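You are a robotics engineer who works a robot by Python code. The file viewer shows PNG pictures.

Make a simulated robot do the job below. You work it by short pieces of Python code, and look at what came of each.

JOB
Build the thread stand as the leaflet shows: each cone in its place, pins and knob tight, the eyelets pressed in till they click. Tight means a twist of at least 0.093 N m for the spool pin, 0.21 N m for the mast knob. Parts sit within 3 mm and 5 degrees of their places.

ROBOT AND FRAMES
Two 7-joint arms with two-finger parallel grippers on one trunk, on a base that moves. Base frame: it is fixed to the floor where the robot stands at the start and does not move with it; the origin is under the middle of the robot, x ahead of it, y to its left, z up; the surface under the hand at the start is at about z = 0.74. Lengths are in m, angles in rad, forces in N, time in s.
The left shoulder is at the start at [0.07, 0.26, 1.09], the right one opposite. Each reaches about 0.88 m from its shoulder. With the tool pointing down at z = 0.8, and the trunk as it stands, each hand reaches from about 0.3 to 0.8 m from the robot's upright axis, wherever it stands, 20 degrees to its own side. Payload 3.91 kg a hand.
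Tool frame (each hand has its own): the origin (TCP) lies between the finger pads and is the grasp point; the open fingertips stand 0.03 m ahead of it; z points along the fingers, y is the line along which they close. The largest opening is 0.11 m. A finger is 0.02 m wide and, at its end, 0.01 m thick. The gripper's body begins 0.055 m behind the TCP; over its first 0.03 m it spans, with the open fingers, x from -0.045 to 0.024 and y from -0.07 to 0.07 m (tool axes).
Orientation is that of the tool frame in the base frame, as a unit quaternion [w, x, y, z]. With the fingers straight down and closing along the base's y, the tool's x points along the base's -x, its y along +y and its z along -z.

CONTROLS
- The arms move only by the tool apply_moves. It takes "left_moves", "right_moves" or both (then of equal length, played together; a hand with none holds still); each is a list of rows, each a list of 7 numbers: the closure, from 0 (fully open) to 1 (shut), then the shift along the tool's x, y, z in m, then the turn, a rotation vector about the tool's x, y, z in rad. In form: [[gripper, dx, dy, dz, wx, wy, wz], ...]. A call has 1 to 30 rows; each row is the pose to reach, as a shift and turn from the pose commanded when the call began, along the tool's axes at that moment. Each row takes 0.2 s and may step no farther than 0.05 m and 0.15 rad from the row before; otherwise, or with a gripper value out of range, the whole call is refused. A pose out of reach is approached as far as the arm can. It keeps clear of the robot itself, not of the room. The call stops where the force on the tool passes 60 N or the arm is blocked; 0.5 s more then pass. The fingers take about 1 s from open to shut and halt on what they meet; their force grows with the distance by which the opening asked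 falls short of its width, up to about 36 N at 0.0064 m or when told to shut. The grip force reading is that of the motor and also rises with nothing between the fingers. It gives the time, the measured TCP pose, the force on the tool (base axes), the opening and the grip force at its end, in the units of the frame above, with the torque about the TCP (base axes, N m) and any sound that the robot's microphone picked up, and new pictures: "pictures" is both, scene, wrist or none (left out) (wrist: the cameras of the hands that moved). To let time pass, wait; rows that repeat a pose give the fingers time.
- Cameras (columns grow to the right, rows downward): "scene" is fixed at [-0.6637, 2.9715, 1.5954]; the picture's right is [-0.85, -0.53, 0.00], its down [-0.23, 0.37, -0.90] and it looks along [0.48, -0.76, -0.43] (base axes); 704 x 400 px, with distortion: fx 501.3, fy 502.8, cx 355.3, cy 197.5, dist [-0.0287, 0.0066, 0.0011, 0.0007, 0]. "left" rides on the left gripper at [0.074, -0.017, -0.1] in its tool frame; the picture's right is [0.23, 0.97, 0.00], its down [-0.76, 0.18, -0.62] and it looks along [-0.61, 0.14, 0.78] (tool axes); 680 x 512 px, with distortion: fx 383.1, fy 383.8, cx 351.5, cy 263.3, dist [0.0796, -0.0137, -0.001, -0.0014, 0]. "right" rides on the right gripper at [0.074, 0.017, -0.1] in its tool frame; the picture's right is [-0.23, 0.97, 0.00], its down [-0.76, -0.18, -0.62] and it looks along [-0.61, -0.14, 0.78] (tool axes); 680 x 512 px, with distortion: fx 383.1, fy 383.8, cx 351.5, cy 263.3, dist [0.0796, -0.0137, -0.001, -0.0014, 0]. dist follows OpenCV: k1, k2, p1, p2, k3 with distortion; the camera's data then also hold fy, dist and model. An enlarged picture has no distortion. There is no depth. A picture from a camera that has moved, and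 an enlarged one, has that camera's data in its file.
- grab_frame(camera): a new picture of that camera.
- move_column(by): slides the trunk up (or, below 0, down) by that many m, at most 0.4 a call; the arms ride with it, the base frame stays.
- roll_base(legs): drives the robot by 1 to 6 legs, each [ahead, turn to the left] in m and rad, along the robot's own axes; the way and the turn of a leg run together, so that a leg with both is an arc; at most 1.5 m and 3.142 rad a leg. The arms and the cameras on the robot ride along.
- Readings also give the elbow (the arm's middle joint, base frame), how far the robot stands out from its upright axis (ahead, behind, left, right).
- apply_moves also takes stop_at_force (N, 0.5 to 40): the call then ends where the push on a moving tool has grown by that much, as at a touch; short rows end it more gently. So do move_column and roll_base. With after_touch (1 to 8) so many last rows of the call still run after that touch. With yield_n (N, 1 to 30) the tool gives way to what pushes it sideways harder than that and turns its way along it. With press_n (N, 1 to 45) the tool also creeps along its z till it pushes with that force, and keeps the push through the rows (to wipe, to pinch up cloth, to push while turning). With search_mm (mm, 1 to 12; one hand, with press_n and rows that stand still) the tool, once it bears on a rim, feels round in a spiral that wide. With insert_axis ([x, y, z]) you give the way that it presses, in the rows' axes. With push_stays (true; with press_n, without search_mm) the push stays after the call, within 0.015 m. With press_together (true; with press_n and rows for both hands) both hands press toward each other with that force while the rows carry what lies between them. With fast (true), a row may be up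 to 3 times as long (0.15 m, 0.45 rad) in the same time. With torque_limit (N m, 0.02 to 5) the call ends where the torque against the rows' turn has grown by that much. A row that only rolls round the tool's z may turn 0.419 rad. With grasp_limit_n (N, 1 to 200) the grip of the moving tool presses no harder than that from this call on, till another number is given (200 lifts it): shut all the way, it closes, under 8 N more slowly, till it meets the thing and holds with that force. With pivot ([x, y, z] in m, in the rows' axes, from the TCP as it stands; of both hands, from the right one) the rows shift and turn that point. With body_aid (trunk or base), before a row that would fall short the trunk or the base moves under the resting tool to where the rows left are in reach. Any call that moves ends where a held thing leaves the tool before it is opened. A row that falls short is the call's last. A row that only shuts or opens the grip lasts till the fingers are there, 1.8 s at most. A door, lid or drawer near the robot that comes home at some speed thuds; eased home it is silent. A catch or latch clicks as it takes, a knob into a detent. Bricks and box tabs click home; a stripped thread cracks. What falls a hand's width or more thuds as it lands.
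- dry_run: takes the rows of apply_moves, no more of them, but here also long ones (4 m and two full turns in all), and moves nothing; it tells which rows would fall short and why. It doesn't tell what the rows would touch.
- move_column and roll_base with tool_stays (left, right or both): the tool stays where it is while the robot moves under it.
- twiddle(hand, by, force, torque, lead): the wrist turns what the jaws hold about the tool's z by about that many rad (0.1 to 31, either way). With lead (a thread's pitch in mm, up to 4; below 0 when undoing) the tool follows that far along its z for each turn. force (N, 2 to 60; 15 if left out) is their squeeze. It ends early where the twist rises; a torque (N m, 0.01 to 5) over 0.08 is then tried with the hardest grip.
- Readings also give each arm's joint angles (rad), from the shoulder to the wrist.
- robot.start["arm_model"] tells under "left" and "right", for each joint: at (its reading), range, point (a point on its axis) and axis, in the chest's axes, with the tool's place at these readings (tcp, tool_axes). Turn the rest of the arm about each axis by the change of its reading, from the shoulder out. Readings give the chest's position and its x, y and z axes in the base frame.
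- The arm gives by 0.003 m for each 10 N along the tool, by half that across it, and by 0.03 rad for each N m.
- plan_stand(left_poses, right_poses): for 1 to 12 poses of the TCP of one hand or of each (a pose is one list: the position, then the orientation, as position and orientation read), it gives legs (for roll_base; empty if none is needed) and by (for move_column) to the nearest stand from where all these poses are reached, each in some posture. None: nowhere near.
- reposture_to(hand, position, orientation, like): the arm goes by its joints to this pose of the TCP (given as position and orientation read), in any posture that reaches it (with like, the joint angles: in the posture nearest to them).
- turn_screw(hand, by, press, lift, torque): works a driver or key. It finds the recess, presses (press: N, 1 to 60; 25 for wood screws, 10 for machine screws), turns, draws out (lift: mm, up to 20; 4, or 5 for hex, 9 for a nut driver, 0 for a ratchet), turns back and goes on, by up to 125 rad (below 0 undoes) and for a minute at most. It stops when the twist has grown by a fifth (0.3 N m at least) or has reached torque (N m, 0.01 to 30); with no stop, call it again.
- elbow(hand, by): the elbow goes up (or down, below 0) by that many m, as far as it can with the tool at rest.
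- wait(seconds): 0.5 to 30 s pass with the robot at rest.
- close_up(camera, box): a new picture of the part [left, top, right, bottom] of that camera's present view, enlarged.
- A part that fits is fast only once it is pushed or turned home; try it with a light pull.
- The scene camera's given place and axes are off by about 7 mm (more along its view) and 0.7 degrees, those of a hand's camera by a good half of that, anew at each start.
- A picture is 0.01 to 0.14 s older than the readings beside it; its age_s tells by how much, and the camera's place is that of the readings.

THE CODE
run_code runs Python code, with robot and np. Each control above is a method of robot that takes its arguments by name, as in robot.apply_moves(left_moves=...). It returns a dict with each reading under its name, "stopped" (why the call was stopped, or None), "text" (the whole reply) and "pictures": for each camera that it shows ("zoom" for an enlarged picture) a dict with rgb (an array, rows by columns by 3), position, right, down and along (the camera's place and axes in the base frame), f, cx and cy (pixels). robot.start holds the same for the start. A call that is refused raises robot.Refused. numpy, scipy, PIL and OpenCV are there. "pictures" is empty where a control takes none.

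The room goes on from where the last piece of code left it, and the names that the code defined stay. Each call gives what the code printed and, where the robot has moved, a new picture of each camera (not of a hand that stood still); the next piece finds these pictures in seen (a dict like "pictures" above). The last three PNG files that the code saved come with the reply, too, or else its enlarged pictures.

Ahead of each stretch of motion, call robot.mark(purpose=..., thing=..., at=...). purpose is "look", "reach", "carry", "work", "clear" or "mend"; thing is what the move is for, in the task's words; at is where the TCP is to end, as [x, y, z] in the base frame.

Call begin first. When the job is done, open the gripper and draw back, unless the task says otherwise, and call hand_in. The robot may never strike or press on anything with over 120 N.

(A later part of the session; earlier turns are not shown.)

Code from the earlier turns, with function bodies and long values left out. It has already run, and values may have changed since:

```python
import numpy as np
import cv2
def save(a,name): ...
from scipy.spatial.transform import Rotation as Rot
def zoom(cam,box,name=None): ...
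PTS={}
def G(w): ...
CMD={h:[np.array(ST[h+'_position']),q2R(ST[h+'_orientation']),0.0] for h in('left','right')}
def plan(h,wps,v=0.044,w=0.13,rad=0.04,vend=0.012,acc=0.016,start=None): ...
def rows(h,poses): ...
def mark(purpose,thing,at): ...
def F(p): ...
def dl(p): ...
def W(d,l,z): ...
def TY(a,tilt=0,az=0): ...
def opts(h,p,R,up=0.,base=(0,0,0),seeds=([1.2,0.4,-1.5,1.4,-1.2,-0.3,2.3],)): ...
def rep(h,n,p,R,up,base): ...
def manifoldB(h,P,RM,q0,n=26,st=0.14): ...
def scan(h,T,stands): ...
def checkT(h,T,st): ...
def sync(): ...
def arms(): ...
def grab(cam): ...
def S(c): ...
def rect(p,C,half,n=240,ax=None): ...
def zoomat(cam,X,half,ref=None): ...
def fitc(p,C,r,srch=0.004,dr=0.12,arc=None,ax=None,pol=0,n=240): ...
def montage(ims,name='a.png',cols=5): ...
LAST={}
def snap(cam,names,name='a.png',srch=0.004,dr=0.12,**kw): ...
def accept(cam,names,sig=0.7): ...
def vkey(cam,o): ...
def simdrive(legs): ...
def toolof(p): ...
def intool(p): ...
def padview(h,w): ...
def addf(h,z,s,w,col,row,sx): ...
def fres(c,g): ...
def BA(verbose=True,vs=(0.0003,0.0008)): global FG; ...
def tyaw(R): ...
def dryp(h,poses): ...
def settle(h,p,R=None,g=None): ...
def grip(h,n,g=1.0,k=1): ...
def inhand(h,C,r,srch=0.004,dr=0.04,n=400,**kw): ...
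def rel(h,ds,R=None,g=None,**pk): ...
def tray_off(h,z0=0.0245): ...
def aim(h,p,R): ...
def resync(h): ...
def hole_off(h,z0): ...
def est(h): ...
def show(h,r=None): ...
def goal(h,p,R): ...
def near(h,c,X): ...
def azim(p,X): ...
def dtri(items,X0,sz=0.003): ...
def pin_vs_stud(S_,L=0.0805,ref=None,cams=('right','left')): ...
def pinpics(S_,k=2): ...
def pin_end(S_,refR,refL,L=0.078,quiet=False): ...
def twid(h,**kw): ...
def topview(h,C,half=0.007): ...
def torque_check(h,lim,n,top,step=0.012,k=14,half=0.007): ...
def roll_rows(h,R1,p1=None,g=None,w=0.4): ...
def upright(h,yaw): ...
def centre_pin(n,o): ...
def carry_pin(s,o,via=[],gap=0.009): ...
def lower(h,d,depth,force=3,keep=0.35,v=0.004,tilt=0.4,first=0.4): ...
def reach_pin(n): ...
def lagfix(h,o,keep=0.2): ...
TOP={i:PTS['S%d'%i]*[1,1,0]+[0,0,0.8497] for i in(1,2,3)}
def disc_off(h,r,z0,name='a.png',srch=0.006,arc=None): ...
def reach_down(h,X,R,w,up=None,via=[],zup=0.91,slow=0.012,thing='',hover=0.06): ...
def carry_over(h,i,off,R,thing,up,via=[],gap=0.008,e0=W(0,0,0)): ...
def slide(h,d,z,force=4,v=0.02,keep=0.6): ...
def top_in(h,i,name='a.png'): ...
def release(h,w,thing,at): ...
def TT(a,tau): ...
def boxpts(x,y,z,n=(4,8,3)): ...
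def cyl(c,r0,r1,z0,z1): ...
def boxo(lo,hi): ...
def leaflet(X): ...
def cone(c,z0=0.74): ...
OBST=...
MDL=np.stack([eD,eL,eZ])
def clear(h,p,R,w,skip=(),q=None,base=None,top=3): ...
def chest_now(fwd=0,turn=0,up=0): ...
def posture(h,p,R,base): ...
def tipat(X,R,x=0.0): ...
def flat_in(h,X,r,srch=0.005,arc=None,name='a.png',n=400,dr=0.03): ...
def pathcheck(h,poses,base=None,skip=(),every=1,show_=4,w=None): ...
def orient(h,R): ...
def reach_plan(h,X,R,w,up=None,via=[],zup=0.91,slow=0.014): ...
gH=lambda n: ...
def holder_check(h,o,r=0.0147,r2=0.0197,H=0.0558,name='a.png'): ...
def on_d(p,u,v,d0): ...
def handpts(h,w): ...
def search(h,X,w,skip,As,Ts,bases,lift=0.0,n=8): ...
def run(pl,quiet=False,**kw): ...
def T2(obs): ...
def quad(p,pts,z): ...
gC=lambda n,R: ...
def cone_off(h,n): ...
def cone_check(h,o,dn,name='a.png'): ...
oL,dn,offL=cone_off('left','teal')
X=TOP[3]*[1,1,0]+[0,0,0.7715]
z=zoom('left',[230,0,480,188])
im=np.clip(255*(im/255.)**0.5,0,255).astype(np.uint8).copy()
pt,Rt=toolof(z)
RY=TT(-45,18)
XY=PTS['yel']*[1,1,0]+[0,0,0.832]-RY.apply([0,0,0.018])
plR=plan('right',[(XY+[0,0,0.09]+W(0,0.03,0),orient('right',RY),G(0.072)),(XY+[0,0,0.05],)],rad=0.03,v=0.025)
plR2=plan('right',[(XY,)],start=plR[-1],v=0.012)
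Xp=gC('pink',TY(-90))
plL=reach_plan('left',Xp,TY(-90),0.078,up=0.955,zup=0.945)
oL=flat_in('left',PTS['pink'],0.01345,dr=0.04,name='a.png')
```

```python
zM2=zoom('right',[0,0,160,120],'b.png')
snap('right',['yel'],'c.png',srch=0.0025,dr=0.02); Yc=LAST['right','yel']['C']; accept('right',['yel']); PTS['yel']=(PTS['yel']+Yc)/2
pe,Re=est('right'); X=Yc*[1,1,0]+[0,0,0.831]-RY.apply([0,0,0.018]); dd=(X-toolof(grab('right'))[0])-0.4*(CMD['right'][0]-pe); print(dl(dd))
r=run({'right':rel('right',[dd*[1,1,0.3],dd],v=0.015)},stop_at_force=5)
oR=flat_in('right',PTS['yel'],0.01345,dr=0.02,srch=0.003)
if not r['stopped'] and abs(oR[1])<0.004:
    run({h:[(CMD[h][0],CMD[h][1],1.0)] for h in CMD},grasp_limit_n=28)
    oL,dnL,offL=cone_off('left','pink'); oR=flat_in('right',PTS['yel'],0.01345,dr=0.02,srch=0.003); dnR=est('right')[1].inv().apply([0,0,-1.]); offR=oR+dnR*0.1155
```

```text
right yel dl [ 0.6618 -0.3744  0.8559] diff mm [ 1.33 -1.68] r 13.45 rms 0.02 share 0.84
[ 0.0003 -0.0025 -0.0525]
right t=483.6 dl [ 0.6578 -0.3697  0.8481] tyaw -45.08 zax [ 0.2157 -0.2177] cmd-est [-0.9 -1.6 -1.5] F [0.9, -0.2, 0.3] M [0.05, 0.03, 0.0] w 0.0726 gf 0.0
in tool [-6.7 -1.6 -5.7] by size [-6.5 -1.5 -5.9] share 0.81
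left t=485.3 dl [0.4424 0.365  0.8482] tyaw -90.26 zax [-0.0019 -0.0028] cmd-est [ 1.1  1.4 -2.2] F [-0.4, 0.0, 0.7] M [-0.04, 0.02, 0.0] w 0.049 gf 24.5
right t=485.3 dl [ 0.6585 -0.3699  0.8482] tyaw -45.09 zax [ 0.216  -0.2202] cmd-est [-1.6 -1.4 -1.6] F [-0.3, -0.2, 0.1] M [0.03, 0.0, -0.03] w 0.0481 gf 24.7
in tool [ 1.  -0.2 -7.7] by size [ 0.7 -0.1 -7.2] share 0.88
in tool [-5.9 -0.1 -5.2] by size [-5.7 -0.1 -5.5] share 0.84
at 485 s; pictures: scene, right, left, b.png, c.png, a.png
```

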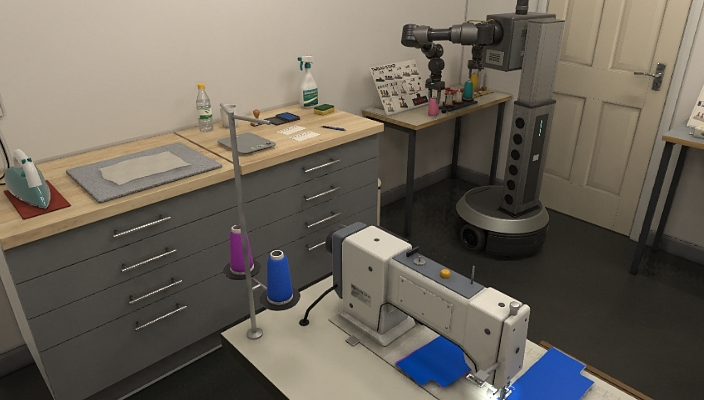

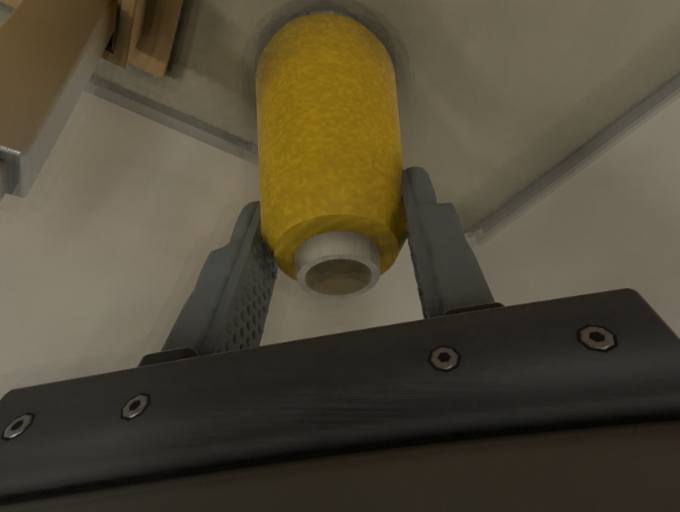

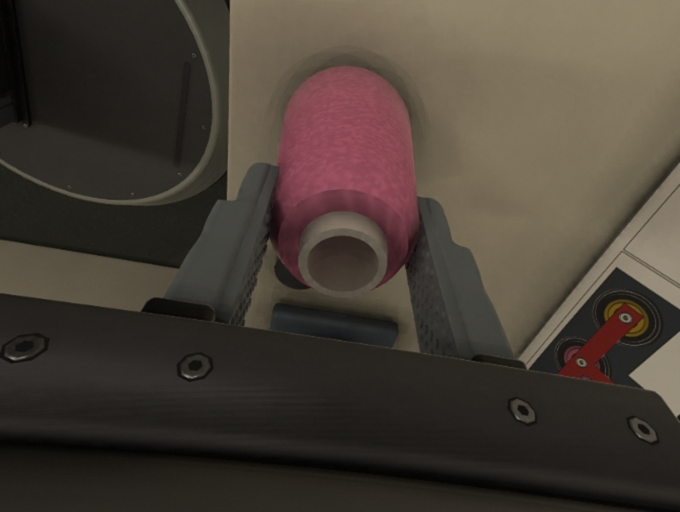

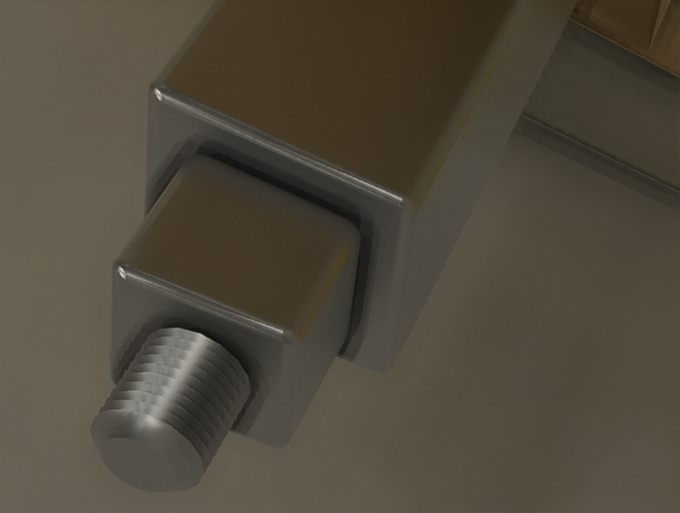

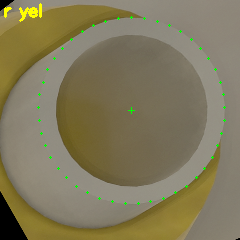

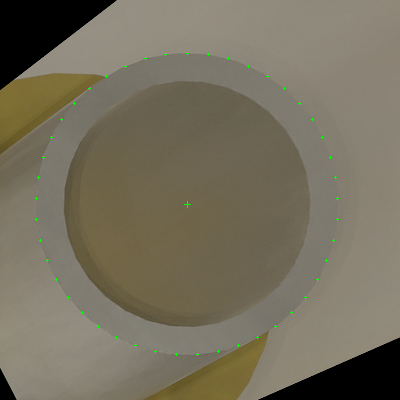

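```python
OBST.pop('yel'); Rg=est('right')[1]; Rc=CMD['right'][1]; p0=CMD['right'][0]
Zr=lambda a:Rot.from_euler('z',a,degrees=True)
hov=TOP[1]+[0,0,0.007]-(Zr(110)*Rg).apply(offR)
pl=plan('right',[(p0+[0,0,0.075],),(W(0.655,-0.2,0.96),Zr(25)*Rc),(W(0.59,0.06,0.995),Zr(85)*Rc),(hov+[0,0,0.025],Zr(110)*Rc),(hov,)],rad=0.04,v=0.04)
if pathcheck('right',pl,w=0.052,show_=5)>8 and dryp('right',pl+plan('right',[(hov-[0,0,0.085],)],start=pl[-1])):
    mark('carry','yellow cone',hov); run({'right':pl}); arms()
    b1=cone_check('right',oR,dnR,'b.png'); pe,Re=est('right'); d=TOP[1]-pe-Re.apply(offR); print(dl(d)*1e3,'cone axis',dl(Re.apply(dnR)))
```

```text
right min joint margin 0.35 [(21, 'rwall', 'body', [0.66, -0.37, 0.87]), (35, 'M2', 'finger', [0.66, -0.37, 0.87]), (43, 'M1', 'cam', [0.66, -0.37, 0.87]), (86, 'pin1', 'finger', [0.46, 0.18, 0.97]), (92, 'redarm', 'finger', [0.66, -0.37, 0.87])]
right every row is in reach
right t=490.1 dl [0.4634 0.182  0.9673] tyaw 65.14 zax [0.132  0.2834] cmd-est [-1.  -2.3 -1.9] F [0.0, 0.3, -0.9] M [0.0, 0.01, -0.01] w 0.0481 gf 25.2
left q [1.529, 0.651, -2.086, 2.131, -1.115, -0.304, 1.573] elbow dl [0.4679 0.5734 1.2202] tcp dl [0.4429 0.3668 0.848 ]
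right q [1.587, 0.003, -1.688, 1.772, -1.168, -0.148, 2.019] elbow dl [ 0.4185 -0.1227  1.2523] tcp dl [0.4633 0.1813 0.9656]
chest [0.0534, 0.1668, 1.2458] base [0.053, 0.1657, -0.399] out [0.508, 0.284, 0.546, 0.323]
   shift [ 0.1  0.  -0. ] r 13.44 share 0.97
   shift [-2.5 -0.5  0.8] r 32.95 share 0.73
[-0.9681 -2.8549 -8.9389] cone axis [ 0.0001  0.0047 -1.    ]
at 490 s; pictures: scene, right, b.png
```

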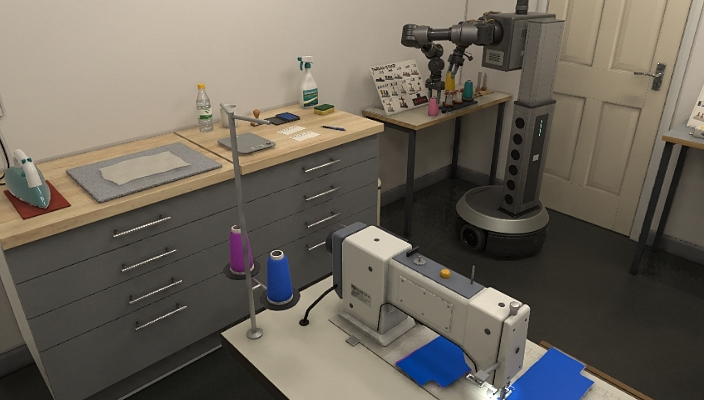

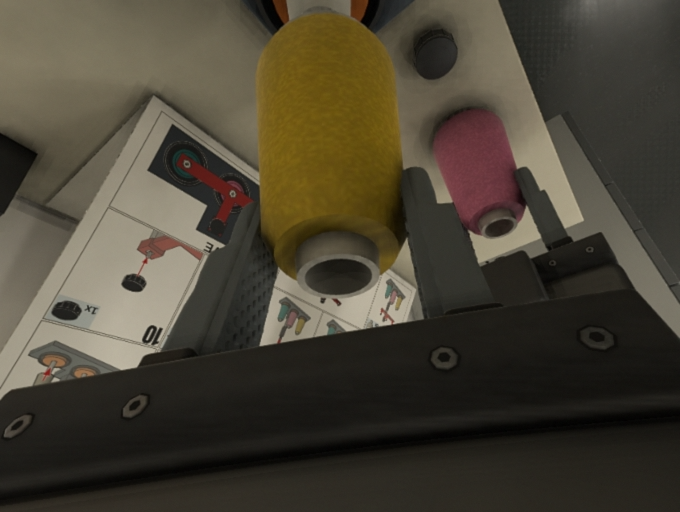

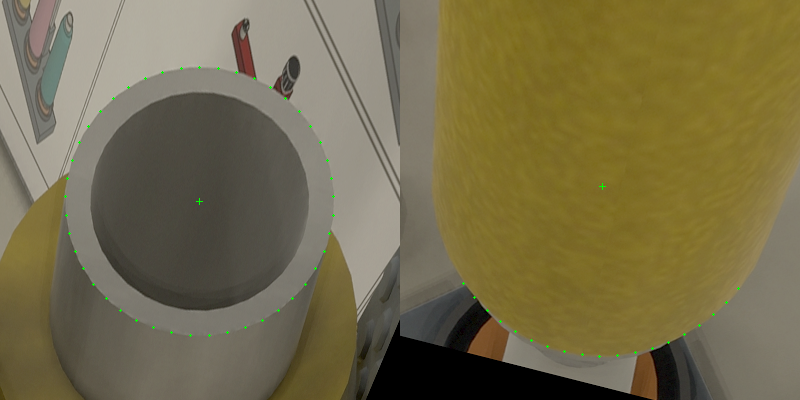

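```python
mark('carry','yellow cone',pe-[0,0,0.083])
r=slide('right',d,pe[2]+d[2]-0.075-0.005,keep=0.7,force=8)
pe,Re=est('right'); print('cone bottom',dl(pe+Re.apply(offR)),'top',dl(pe+Re.apply(oR)),'pin',dl(TOP[1]))
zs_=zoom('scene',[430,78,474,112]); save(cv2.resize(zs_['rgb'],None,fx=2,fy=2,interpolation=cv2.INTER_CUBIC),'a.png')
```

```text
right t=494.1 dl [0.4632 0.1778 0.8827] tyaw 65.09 zax [0.1347 0.2834] cmd-est [-1.4 -0.4 -5.4] F [0.2, 1.2, 3.8] M [-0.03, 0.03, 0.03] w 0.0481 gf 25.1
cone bottom [0.4652 0.1818 0.7741] top [0.4649 0.1813 0.8896] pin [0.4642 0.1831 0.8497]
at 494 s; pictures: scene, right, a.png
```

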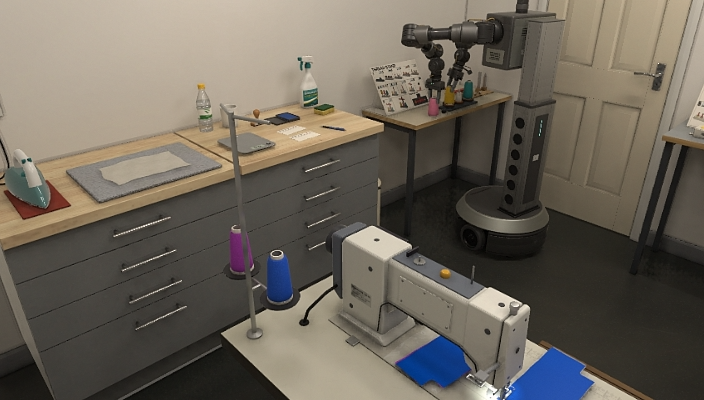

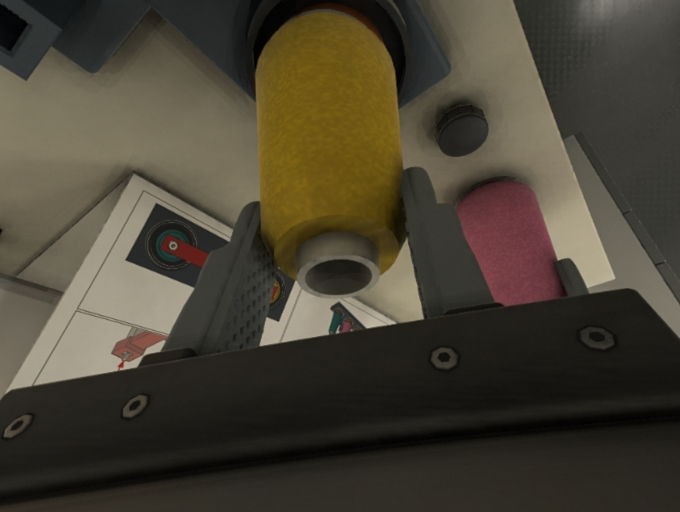

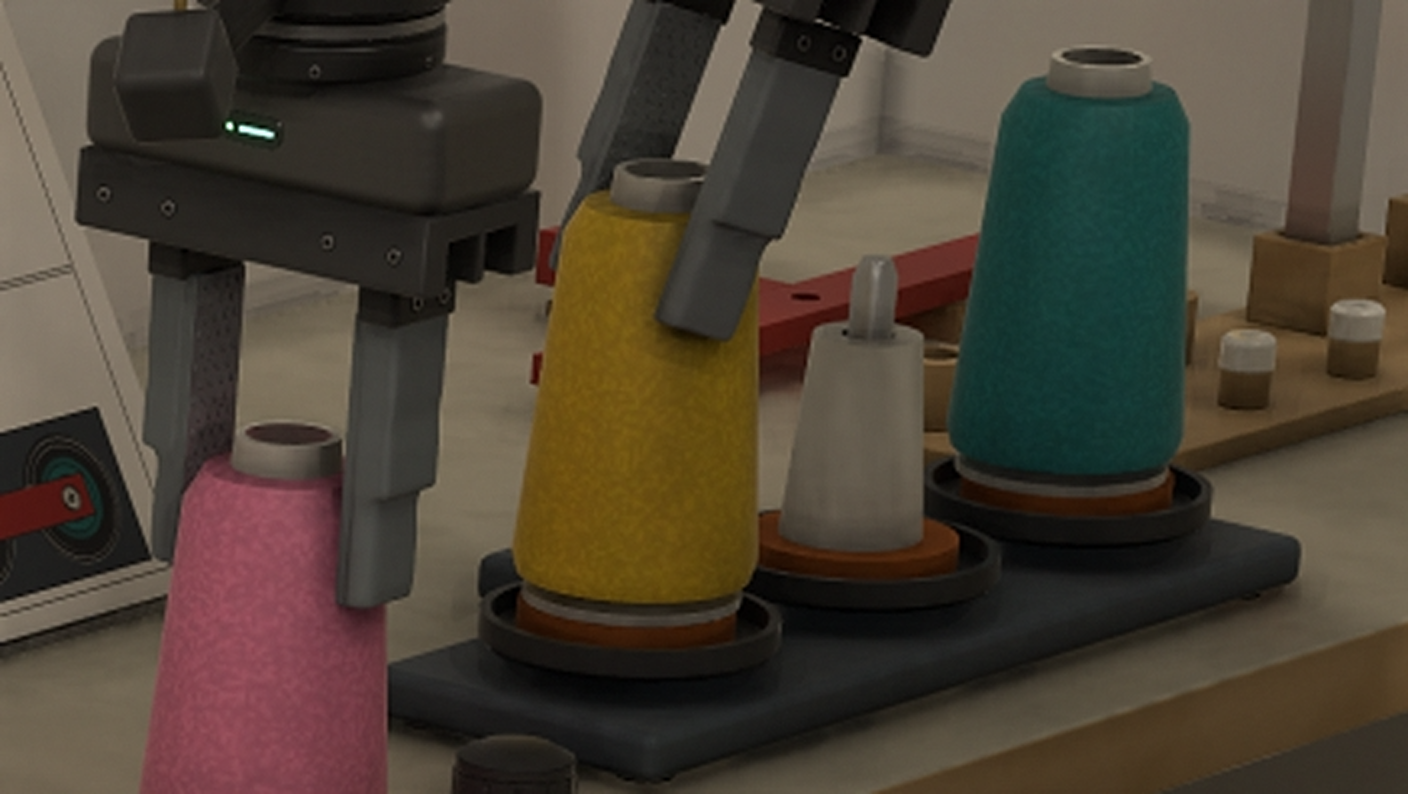

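```python
OBST['yel1']=cone(dl(TOP[1])[:2],0.775); OBST.pop('pink')
p0,R0_,_=CMD['right']; mark('clear','yellow cone',p0+[0,0,0.08]); run({'right':[(p0+[0,0,0.003],R0_,G(0.068))]},quiet=True)
PTS['M1']=W(0.573,-0.3078,0.8872); XM=PTS['M1']+[0,0,-0.006]; p0=CMD['right'][0]
plR=plan('right',[(p0*[1,1,0]+[0,0,0.96],),(W(0.56,-0.1,0.965),orient('right',TY(80)),G(0.05)),(XM+[0,0,0.065],orient('right',TY(90)),G(0.034)),(XM+[0,0,0.05],)],rad=0.04)
Rg=est('left')[1]; p0=CMD['left'][0]; hov=TOP[2]+[0,0,0.007]-Rg.apply(offL)
plL=plan('left',[(p0+[0,0,0.115],),(W(0.50,0.30,1.015),),(W(0.50,0.13,1.015),),(hov+[0,0,0.035],),(hov,)],rad=0.035,v=0.032)
print(len(plR),len(plL),'least hand gap',min(np.linalg.norm(plL[min(i,len(plL)-1)][0]-plR[min(i,len(plR)-1)][0]) for i in range(30)))
print('cone bottom over yellow',[(np.round(dl(p),3).tolist(),round(float(OBST['yel1']((MDL@(p+Rg.apply(offL)))[None])[0])-0.032,3)) for p,R,g in plL[4:14]])
a=pathcheck('right',plR+plan('right',[(XM,)],start=plR[-1]),skip=('M1','yel1'),every=2); b=pathcheck('left',plL,w=0.052,every=2)
okR=dryp('right',plR); okL=dryp('left',plL+plan('left',[(hov-[0,0,0.085],)],start=plL[-1]))
```

```text
16 17 least hand gap 0.19296977724441766
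cone bottom over yellow [([0.461, 0.346, 0.978], 0.105), ([0.478, 0.326, 0.994], 0.087), ([0.492, 0.304, 1.008], 0.069), ([0.499, 0.276, 1.015], 0.046), ([0.5, 0.246, 1.015], 0.021), ([0.5, 0.216, 1.015], 0.001), ([0.5, 0.185, 1.015], -0.006), ([0.5, 0.155, 1.015], -0.002), ([0.494, 0.126, 1.012], 0.011), ([0.478, 0.101, 1.006], 0.026)]
right min joint margin 0.31 [(35, 'pin1', 'finger', [0.46, 0.18, 0.9]), (36, 'rwall', 'cam', [0.57, -0.31, 0.94]), (44, 'teal3', 'finger', [0.53, -0.02, 0.96]), (50, 'M2', 'finger', [0.57, -0.31, 0.88])]
left min joint margin 0.25 [(84, 'teal3', 'finger', [0.46, 0.08, 0.96]), (86, 'yel1', 'finger', [0.46, 0.08, 0.96]), (87, 'pin2', 'finger', [0.46, 0.08, 0.96]), (96, 'table', 'finger', [0.44, 0.37, 0.87])]
right every row is in reach
left left hand would fall short: row 11, 12, 13, 14, 15, 16, 17, 18, 19, 20, 21, 22 (row 11: the arm would meet the other arm; short by 0.005 m and 0.0 rad; the last pose is in reach with the trunk moved by -0.35 m; with body_aid the robot looks for a place from which the rows are in reach)
at 495 s; pictures: scene, right
```

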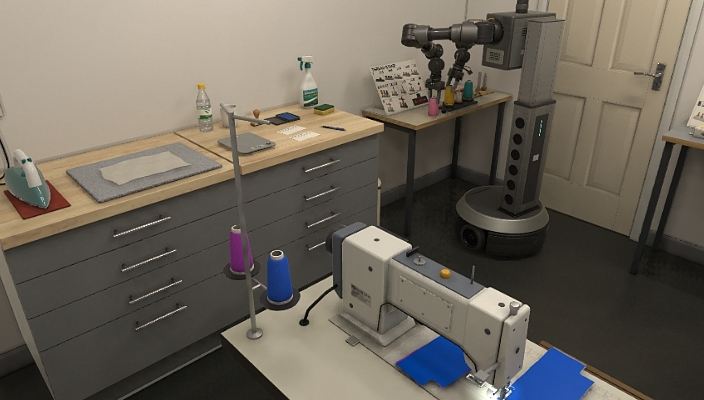

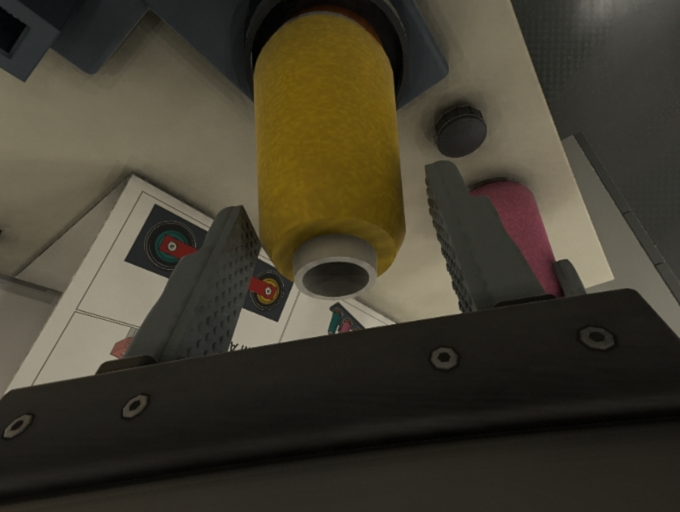

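```python
plL=plan('left',[(p0+[0,0,0.125],),(W(0.50,0.30,1.022),),(W(0.50,0.13,1.022),),(hov+[0,0,0.04],),(hov,)],rad=0.035,v=0.032)
def dry2(pl):
    n=max(len(v) for v in pl.values()); r=robot.dry_run(**{h+'_moves':rows(h,list(v)+[v[-1]]*(n-len(v))) for h,v in pl.items()}); print(r['text']); return 'every row is in reach' in r['text']
if dry2({'left':plL,'right':plR}):
    mark('carry','pink cone',hov); run({'left':plL,'right':plR}); arms()
    b1=cone_check('left',oL,dnL,'b.png'); pe,Re=est('left'); d=TOP[2]-pe-Re.apply(offL); print(dl(d)*1e3,'cone axis',dl(Re.apply(dnL)))
```

```text
every row is in reach
left t=498.5 dl [0.4647 0.0815 0.9663] tyaw -90.26 zax [-0.0011 -0.0024] cmd-est [-0.9  0.6 -1.5] F [0.0, -1.1, -0.2] M [0.0, 0.04, 0.0] w 0.0489 gf 24.6
right t=498.5 dl [ 0.5747 -0.3064  0.935 ] tyaw 89.96 zax [-0.0099 -0.002 ] cmd-est [-1.7 -1.4 -3.8] F [-0.1, 0.5, -0.5] M [-0.04, -0.01, 0.03] w 0.0343 gf 0.0
left q [1.759, -0.073, -1.915, 1.658, -1.197, 0.159, 1.885] elbow dl [0.4772 0.3051 1.3123] tcp dl [0.4651 0.0819 0.9648]
right q [1.703, 0.518, -2.189, 1.068, -1.14, 0.361, 0.431] elbow dl [ 0.3485 -0.3108  1.2783] tcp dl [ 0.5755 -0.3065  0.9331]
chest [0.0534, 0.1673, 1.2507] base [0.053, 0.1657, -0.399] out [0.693, 0.284, 0.323, 0.507]
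   shift [-0.1  0.1  0. ] r 13.44 share 0.88
   shift [-2.5  0.3  0. ] r 33.55 share 0.95
[-0.9506  0.7132 -8.536 ] cone axis [ 0.0008  0.0004 -1.    ]
at 499 s; pictures: scene, right, left, b.png
```

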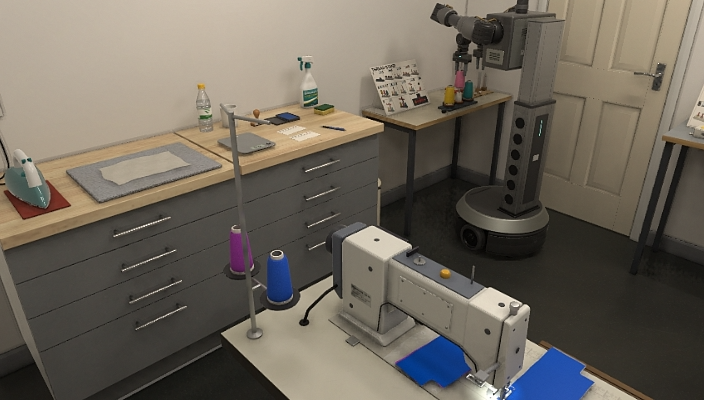

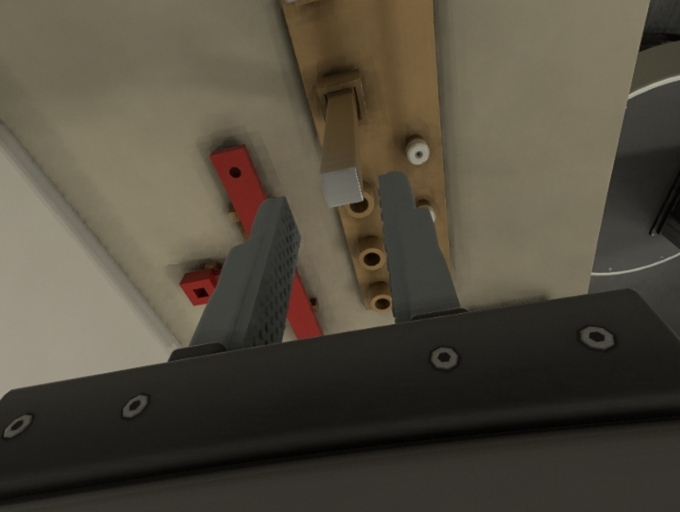

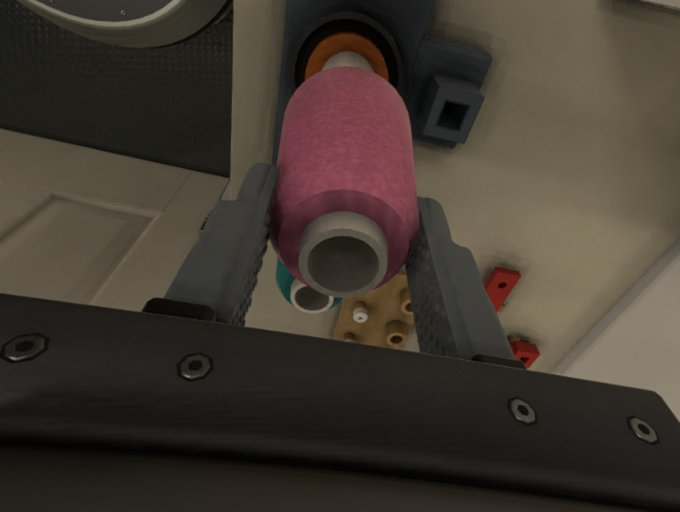

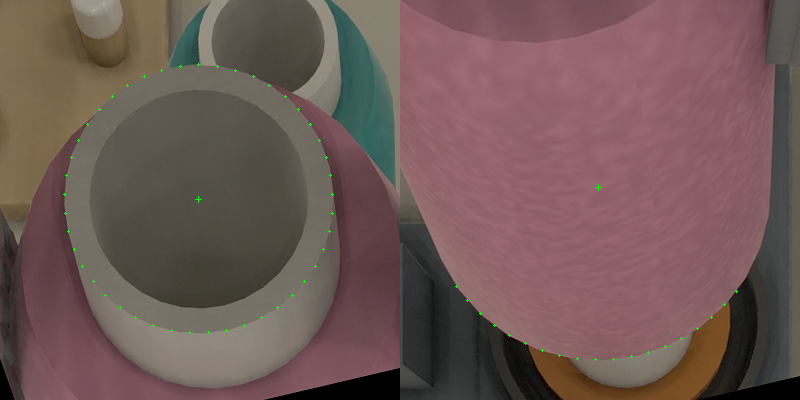

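```python
zsock5=zoom('left',[395,62,505,145])
mark('carry','pink cone',pe-[0,0,0.083])
r=slide('left',d,pe[2]+d[2]-0.075-0.004,keep=0.7,force=8)
pe,Re=est('left'); print('cone bottom',dl(pe+Re.apply(offL)),'top',dl(pe+Re.apply(oL)),'pin',dl(TOP[2]))
zs_=zoom('scene',[430,78,474,112]); save(cv2.resize(zs_['rgb'],None,fx=2,fy=2,interpolation=cv2.INTER_CUBIC),'a.png')
def rectshow(z,C,half,name,n=601,gam=0.7,sq=None,ax=None):
    im=rect(F(z),C,half,n,ax); im=np.clip(255*(im/255.)**gam,0,255).astype(np.uint8).copy(); c=(n-1)//2; k=c/half
    cv2.drawMarker(im,(c,c),(0,255,0),cv2.MARKER_CROSS,9,1)
    if sq:
        for s in(1,-1):
            for t in(1,-1): cv2.drawMarker(im,(int(round(c+s*sq/2*k)),int(round(c+t*sq/2*k))),(0,255,0),cv2.MARKER_CROSS,7,1)
    if name: save(im,name)
    return im
z1=zoomat('right',PTS['M1'],0.02); Bk=PTS['M1']*[1,1,0]+[0,0,0.772]; z2=zoomat('right',Bk,0.025)
montage([rectshow(z1,PTS['M1'],0.015,None,sq=0.016),rectshow(z2,Bk,0.02,None,sq=0.016)],'b.png')
```

```text
left t=503.0 dl [0.4627 0.0817 0.8815] tyaw -90.20 zax [-0.0008 -0.0007] cmd-est [0.5 0.9 0. ] F [-0.4, -0.5, 0.2] M [-0.01, -0.01, -0.03] w 0.0489 gf 24.3
    stopped in row 6 (left hand): the force on the tool changed by as much as was asked; the commanded pose now lies on the row's line, as far along as the tool got
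cone bottom [0.4627 0.0828 0.7735] top [0.4626 0.0826 0.889 ] pin [0.4637 0.0831 0.8497]
at 503 s; pictures: scene, left, a.png, b.png
```

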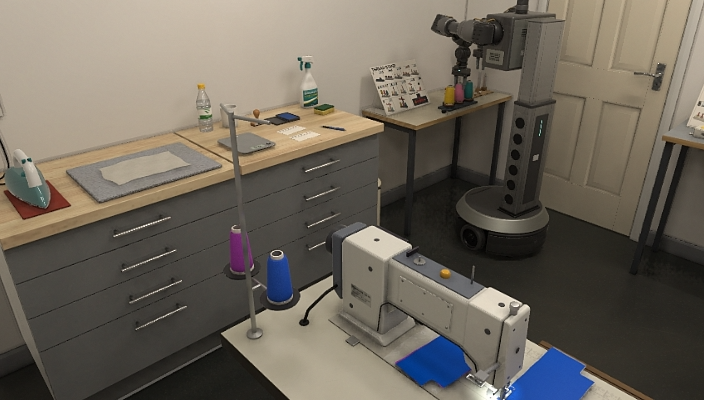

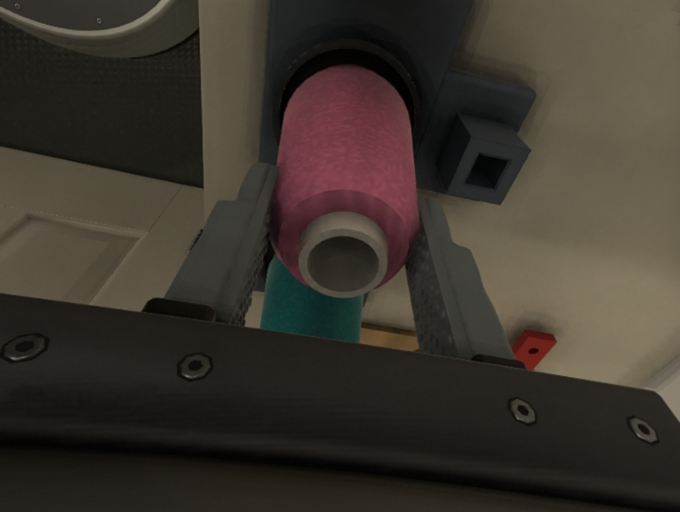

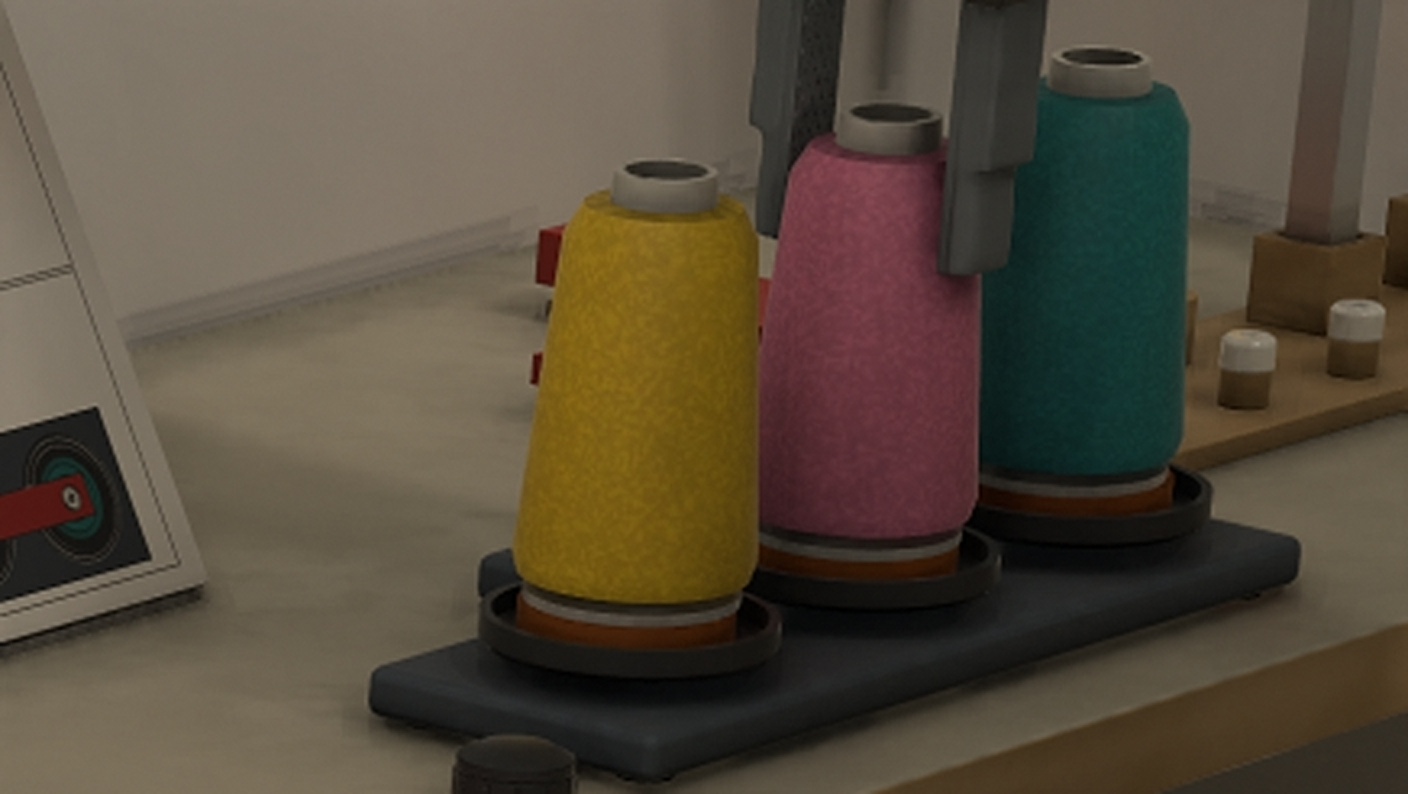

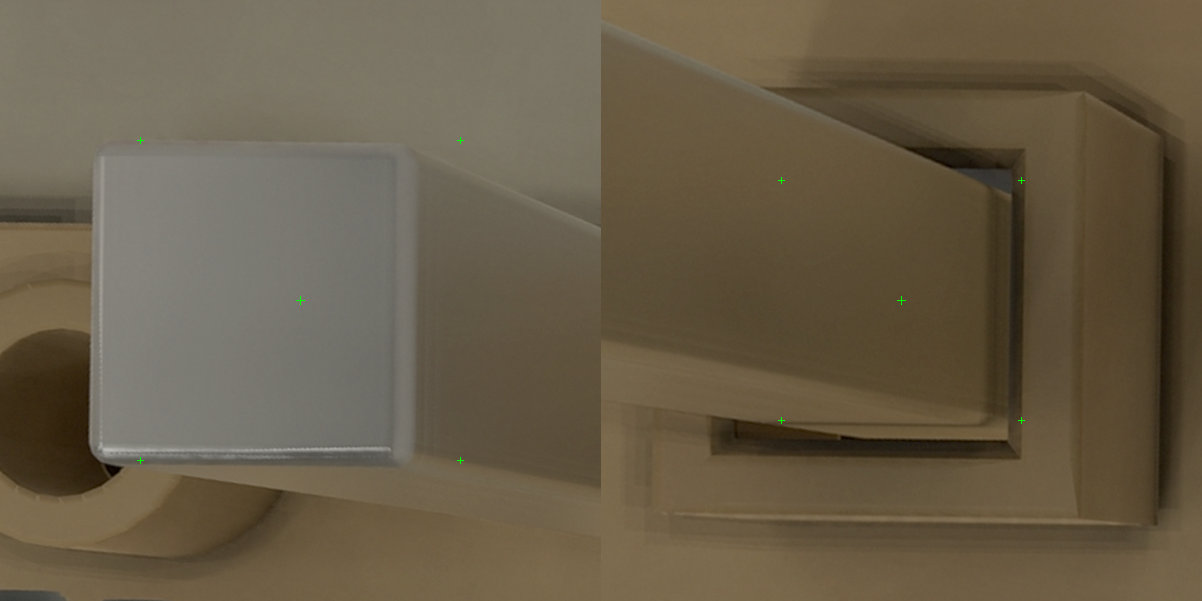

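```python
OBST['pink2']=cone(dl(TOP[2])[:2],0.775)
WD=0.827
def leafwedge(X):
    s,c=np.sin(np.radians(29.5)),np.cos(np.radians(29.5)); n=-(X[:,0]-0.617)*c+(X[:,2]-0.74)*s
    q=np.stack([n,0.161-X[:,1],X[:,1]-0.585,X[:,2]-1.012],1); return np.linalg.norm(np.maximum(q,0),axis=1)+np.minimum(q.max(1),0)
OBST['leaflet']=leafwedge; OBST.pop('stay',None)
SLV=W(0.7622,0.1205,0.811)
res=[]
for a in range(20,100,5):
    for t in range(0,80,5):
        for zc in(0.797,0.785):
            R=TT(a,t); p=SLV*[1,1,0]+[0,0,zc]-R.apply([0,0,0.019]); w=0.027*(abs(np.cos(np.radians(a-84.7)))+abs(np.sin(np.radians(a-84.7))))+0.012
            c=clear('right',p,R,w,('sleeve','M1'),top=2); res.append((c[0][0],a,t,zc,c))
for a in range(20,100,5):
    b=sorted([r for r in res if r[1]==a],key=lambda r:-r[0])[:2]; print(b)
```

```text
[(-4, 20, 70, 0.797, [(-4, 'leaflet', 'body'), (2, 'table', 'cam')]), (-5, 20, 65, 0.797, [(-5, 'leaflet', 'body'), (16, 'table', 'cam')])]
[(2, 25, 70, 0.797, [(2, 'table', 'cam'), (3, 'leaflet', 'body')]), (1, 25, 65, 0.797, [(1, 'leaflet', 'body'), (16, 'table', 'cam')])]
[(3, 30, 55, 0.797, [(3, 'leaflet', 'finger'), (35, 'back', 'finger')]), (3, 30, 55, 0.785, [(3, 'leaflet', 'finger'), (30, 'table', 'finger')])]
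[(4, 35, 65, 0.797, [(4, 'leaflet', 'finger'), (16, 'table', 'cam')]), (4, 35, 65, 0.785, [(4, 'leaflet', 'finger'), (4, 'table', 'cam')])]
[(4, 40, 40, 0.797, [(4, 'leaflet', 'finger'), (31, 'back', 'finger')]), (4, 40, 40, 0.785, [(4, 'leaflet', 'finger'), (30, 'table', 'finger')])]
[(6, 45, 65, 0.797, [(6, 'leaflet', 'finger'), (16, 'table', 'cam')]), (5, 45, 35, 0.797, [(5, 'leaflet', 'finger'), (30, 'back', 'finger')])]
[(7, 50, 30, 0.797, [(7, 'leaflet', 'body'), (21, 'back', 'body')]), (7, 50, 30, 0.785, [(7, 'leaflet', 'body'), (21, 'back', 'body')])]
[(9, 55, 30, 0.797, [(9, 'leaflet', 'finger'), (16, 'back', 'body')]), (9, 55, 30, 0.785, [(9, 'leaflet', 'finger'), (16, 'back', 'body')])]
[(11, 60, 30, 0.797, [(11, 'leaflet', 'finger'), (12, 'back', 'body')]), (11, 60, 30, 0.785, [(11, 'leaflet', 'finger'), (12, 'back', 'body')])]
[(14, 65, 65, 0.797, [(14, 'leaflet', 'finger'), (16, 'table', 'cam')]), (13, 65, 40, 0.797, [(13, 'back', 'body'), (13, 'leaflet', 'finger')])]
[(16, 70, 60, 0.797, [(16, 'leaflet', 'finger'), (17, 'back', 'body')]), (16, 70, 60, 0.785, [(16, 'leaflet', 'finger'), (17, 'back', 'body')])]
[(12, 75, 65, 0.797, [(12, 'back', 'body'), (16, 'table', 'cam')]), (11, 75, 60, 0.797, [(11, 'back', 'body'), (18, 'leaflet', 'finger')])]
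[(6, 80, 65, 0.797, [(6, 'back', 'body'), (16, 'table', 'cam')]), (5, 80, 60, 0.797, [(5, 'back', 'body'), (21, 'leaflet', 'finger')])]
[(0, 85, 60, 0.797, [(0, 'back', 'body'), (23, 'leaflet', 'finger')]), (0, 85, 60, 0.785, [(0, 'back', 'body'), (17, 'table', 'cam')])]
[(-5, 90, 5, 0.797, [(-5, 'back', 'body'), (-3, 'leaflet', 'wrist')]), (-5, 90, 5, 0.785, [(-5, 'back', 'body'), (-3, 'leaflet', 'wrist')])]
[(-8, 95, 5, 0.797, [(-8, 'back', 'body'), (-3, 'leaflet', 'wrist')]), (-8, 95, 5, 0.785, [(-8, 'back', 'body'), (-3, 'leaflet', 'wrist')])]
at 503 s; pictures: none, as the robot has not moved
```

```python
for fw in(0.12,0.16,0.2):
    for up in(0,-0.1):
        b=chest_now(fw,0,up); out=[]
        for a,t in((67,40),(70,45),(70,50),(73,55),(74,60)):
            R=TT(a,t); p=SLV*[1,1,0]+[0,0,0.794]-R.apply([0,0,0.019]); q,m=posture('right',p,R,b)
            out.append((a,t,round(float(m),2),None if q is None else clear('right',p,R,0.045,('sleeve','M1'),q,b,1)[0]))
        print(fw,up,out)
SK=W(0.539,0.0824,0.794)
for fw in(0,0.16):
  for a in(0,90):
    for t in(45,55):
        b=chest_now(fw); R=TT(a,t); o=[]
        for z in(0.93,0.97):
            p=SK*[1,1,0]+[0,0,z]-R.apply([0,0,0.019]); q,m=posture('right',p,R,b); o.append((round(float(m),2),clear('right',p,R,0.04,(),q,b,1)[0]))
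        print('place',fw,a,t,o)
```

```text
0.12 0 [(67, 40, 0.47, (11, 'back', 'body')), (70, 45, 0.49, (11, 'back', 'body')), (70, 50, 0.52, (13, 'back', 'body')), (73, 55, 0.51, (11, 'back', 'body')), (74, 60, 0.51, (12, 'back', 'body'))]
0.12 -0.1 [(67, 40, 0.56, (11, 'back', 'body')), (70, 45, 0.59, (11, 'back', 'body')), (70, 50, 0.63, (13, 'back', 'body')), (73, 55, 0.64, (11, 'back', 'body')), (74, 60, 0.65, (12, 'back', 'body'))]
0.16 0 [(67, 40, 0.56, (11, 'back', 'body')), (70, 45, 0.58, (11, 'back', 'body')), (70, 50, 0.61, (13, 'back', 'body')), (73, 55, 0.61, (11, 'back', 'body')), (74, 60, 0.62, (12, 'back', 'body'))]
0.16 -0.1 [(67, 40, 0.62, (11, 'back', 'body')), (70, 45, 0.66, (11, 'back', 'body')), (70, 50, 0.69, (13, 'back', 'body')), (73, 55, 0.71, (11, 'back', 'body')), (74, 60, 0.72, (12, 'back', 'body'))]
0.2 0 [(67, 40, 0.62, (11, 'back', 'body')), (70, 45, 0.65, (11, 'back', 'body')), (70, 50, 0.68, (13, 'back', 'body')), (73, 55, 0.69, (11, 'back', 'body')), (74, 60, 0.69, (12, 'back', 'body'))]
0.2 -0.1 [(67, 40, 0.67, (11, 'back', 'body')), (70, 45, 0.71, (11, 'back', 'body')), (70, 50, 0.75, (13, 'back', 'body')), (73, 55, 0.76, (11, 'back', 'body')), (74, 60, 0.78, (12, 'back', 'body'))]
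place 0 0 45 [(0.24, (60, 'pink2', 'finger')), (0.27, (89, 'pink2', 'finger'))]
place 0 0 55 [(0.1, (56, 'pink2', 'cam')), (0.13, (87, 'pink2', 'cam'))]
place 0 90 45 [(0.74, (38, 'pink2', 'finger')), (0.73, (71, 'pink2', 'finger'))]
place 0 90 55 [(0.81, (38, 'pink2', 'finger')), (0.8, (64, 'rwall', 'elbow'))]
place 0.16 0 45 [(-0.47, (60, 'pink2', 'finger')), (-0.64, (89, 'pink2', 'finger'))]
place 0.16 0 55 [(-1.65, (46, 'teal3', 'elbow')), (-0.87, (87, 'pink2', 'cam'))]
place 0.16 90 45 [(0.37, (19, 'rwall', 'elbow')), (0.31, (16, 'rwall', 'elbow'))]
place 0.16 90 55 [(0.41, (-2, 'rwall', 'elbow')), (0.34, (-6, 'rwall', 'elbow'))]
at 503 s; pictures: none, as the robot has not moved
```

```python
park=W(0.52,0.34,1.02); Rpk=TT(-90,45)
q,m=posture('left',park,Rpk,chest_now()); print(q,m,clear('left',park+chest_now(0.13)[0]-chest_now()[0],Rpk,0.09))
zsock6=zoom('left',[425,100,555,205])
release('left',0.07,'pink cone',park); p0=CMD['left'][0]
plL=plan('left',[(p0*[1,1,0]+[0,0,0.975],),(park,orient('left',Rpk),G(0.09))],rad=0.04)
pe,Re=est('right'); pt=toolof(grab('right'))[0]; X=W(0.5729,-0.3054,0.8872)+[0,0,-0.006]
dd=(X-pt)-0.3*(CMD['right'][0]-pe)*[1,1,0]; Ru=orient('right',TY(89.8)); print(dl(dd))
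p0=CMD['right'][0]; plR=plan('right',[(p0+dd*[1,1,0.3],Ru),(p0+dd,)],v=0.008)
if pathcheck('left',plL,skip=('pink2',),every=2)>8 and dry2({'left':plL,'right':plR}):
    mark('reach','lower mast',X); run({'left':plL,'right':plR})
    def tool_rect(h,C,half,name=None,sq=None,ax=None,n=501,gam=0.7):
        z=intool(zoomat(h,np.array(C,float),half*1.3,intool(grab(h)))); return rectshow(z,np.array(C,float),half,name,n,gam,sq,ax or (np.array([-1.,0,0]),np.array([0,1.,0])))
    zt=est('right')[0][2]-0.8872; print(zt)
    montage([tool_rect('right',[0,0,zt],0.0125,sq=0.016),tool_rect('right',[0,0,zt+0.115],0.0175,sq=0.016)],'a.png')
```

```text
[ 1.4516  1.1126 -1.5434  2.0346 -0.818   0.2779  1.1523] 0.4786989040140903 [(49, 'leaflet', 'finger'), (109, 'back', 'body'), (187, 'yel1', 'finger')]
[-0.0011  0.0015 -0.0545]
left min joint margin 0.30 [(36, 'pin2', 'finger', [0.46, 0.08, 0.9]), (68, 'yel1', 'finger', [0.48, 0.17, 0.99]), (69, 'teal3', 'finger', [0.46, 0.08, 0.9]), (76, 'socket', 'finger', [0.46, 0.08, 0.9])]
every row is in reach
left t=506.5 dl [0.5194 0.339  1.0184] tyaw -89.90 zax [ 0.0029 -0.7029] cmd-est [0.6 1.  1.6] F [-0.8, 0.1, -0.1] M [-0.01, 0.01, -0.01] w 0.0896 gf 0.0
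right t=506.5 dl [ 0.574  -0.3053  0.8791] tyaw 89.95 zax [ 0.0007 -0.0032] cmd-est [-2.1 -1.  -2.4] F [0.5, -0.3, -0.2] M [-0.05, -0.02, -0.01] w 0.0343 gf 0.0
-0.008073209784018376
at 506 s; pictures: scene, right, left, a.png
```

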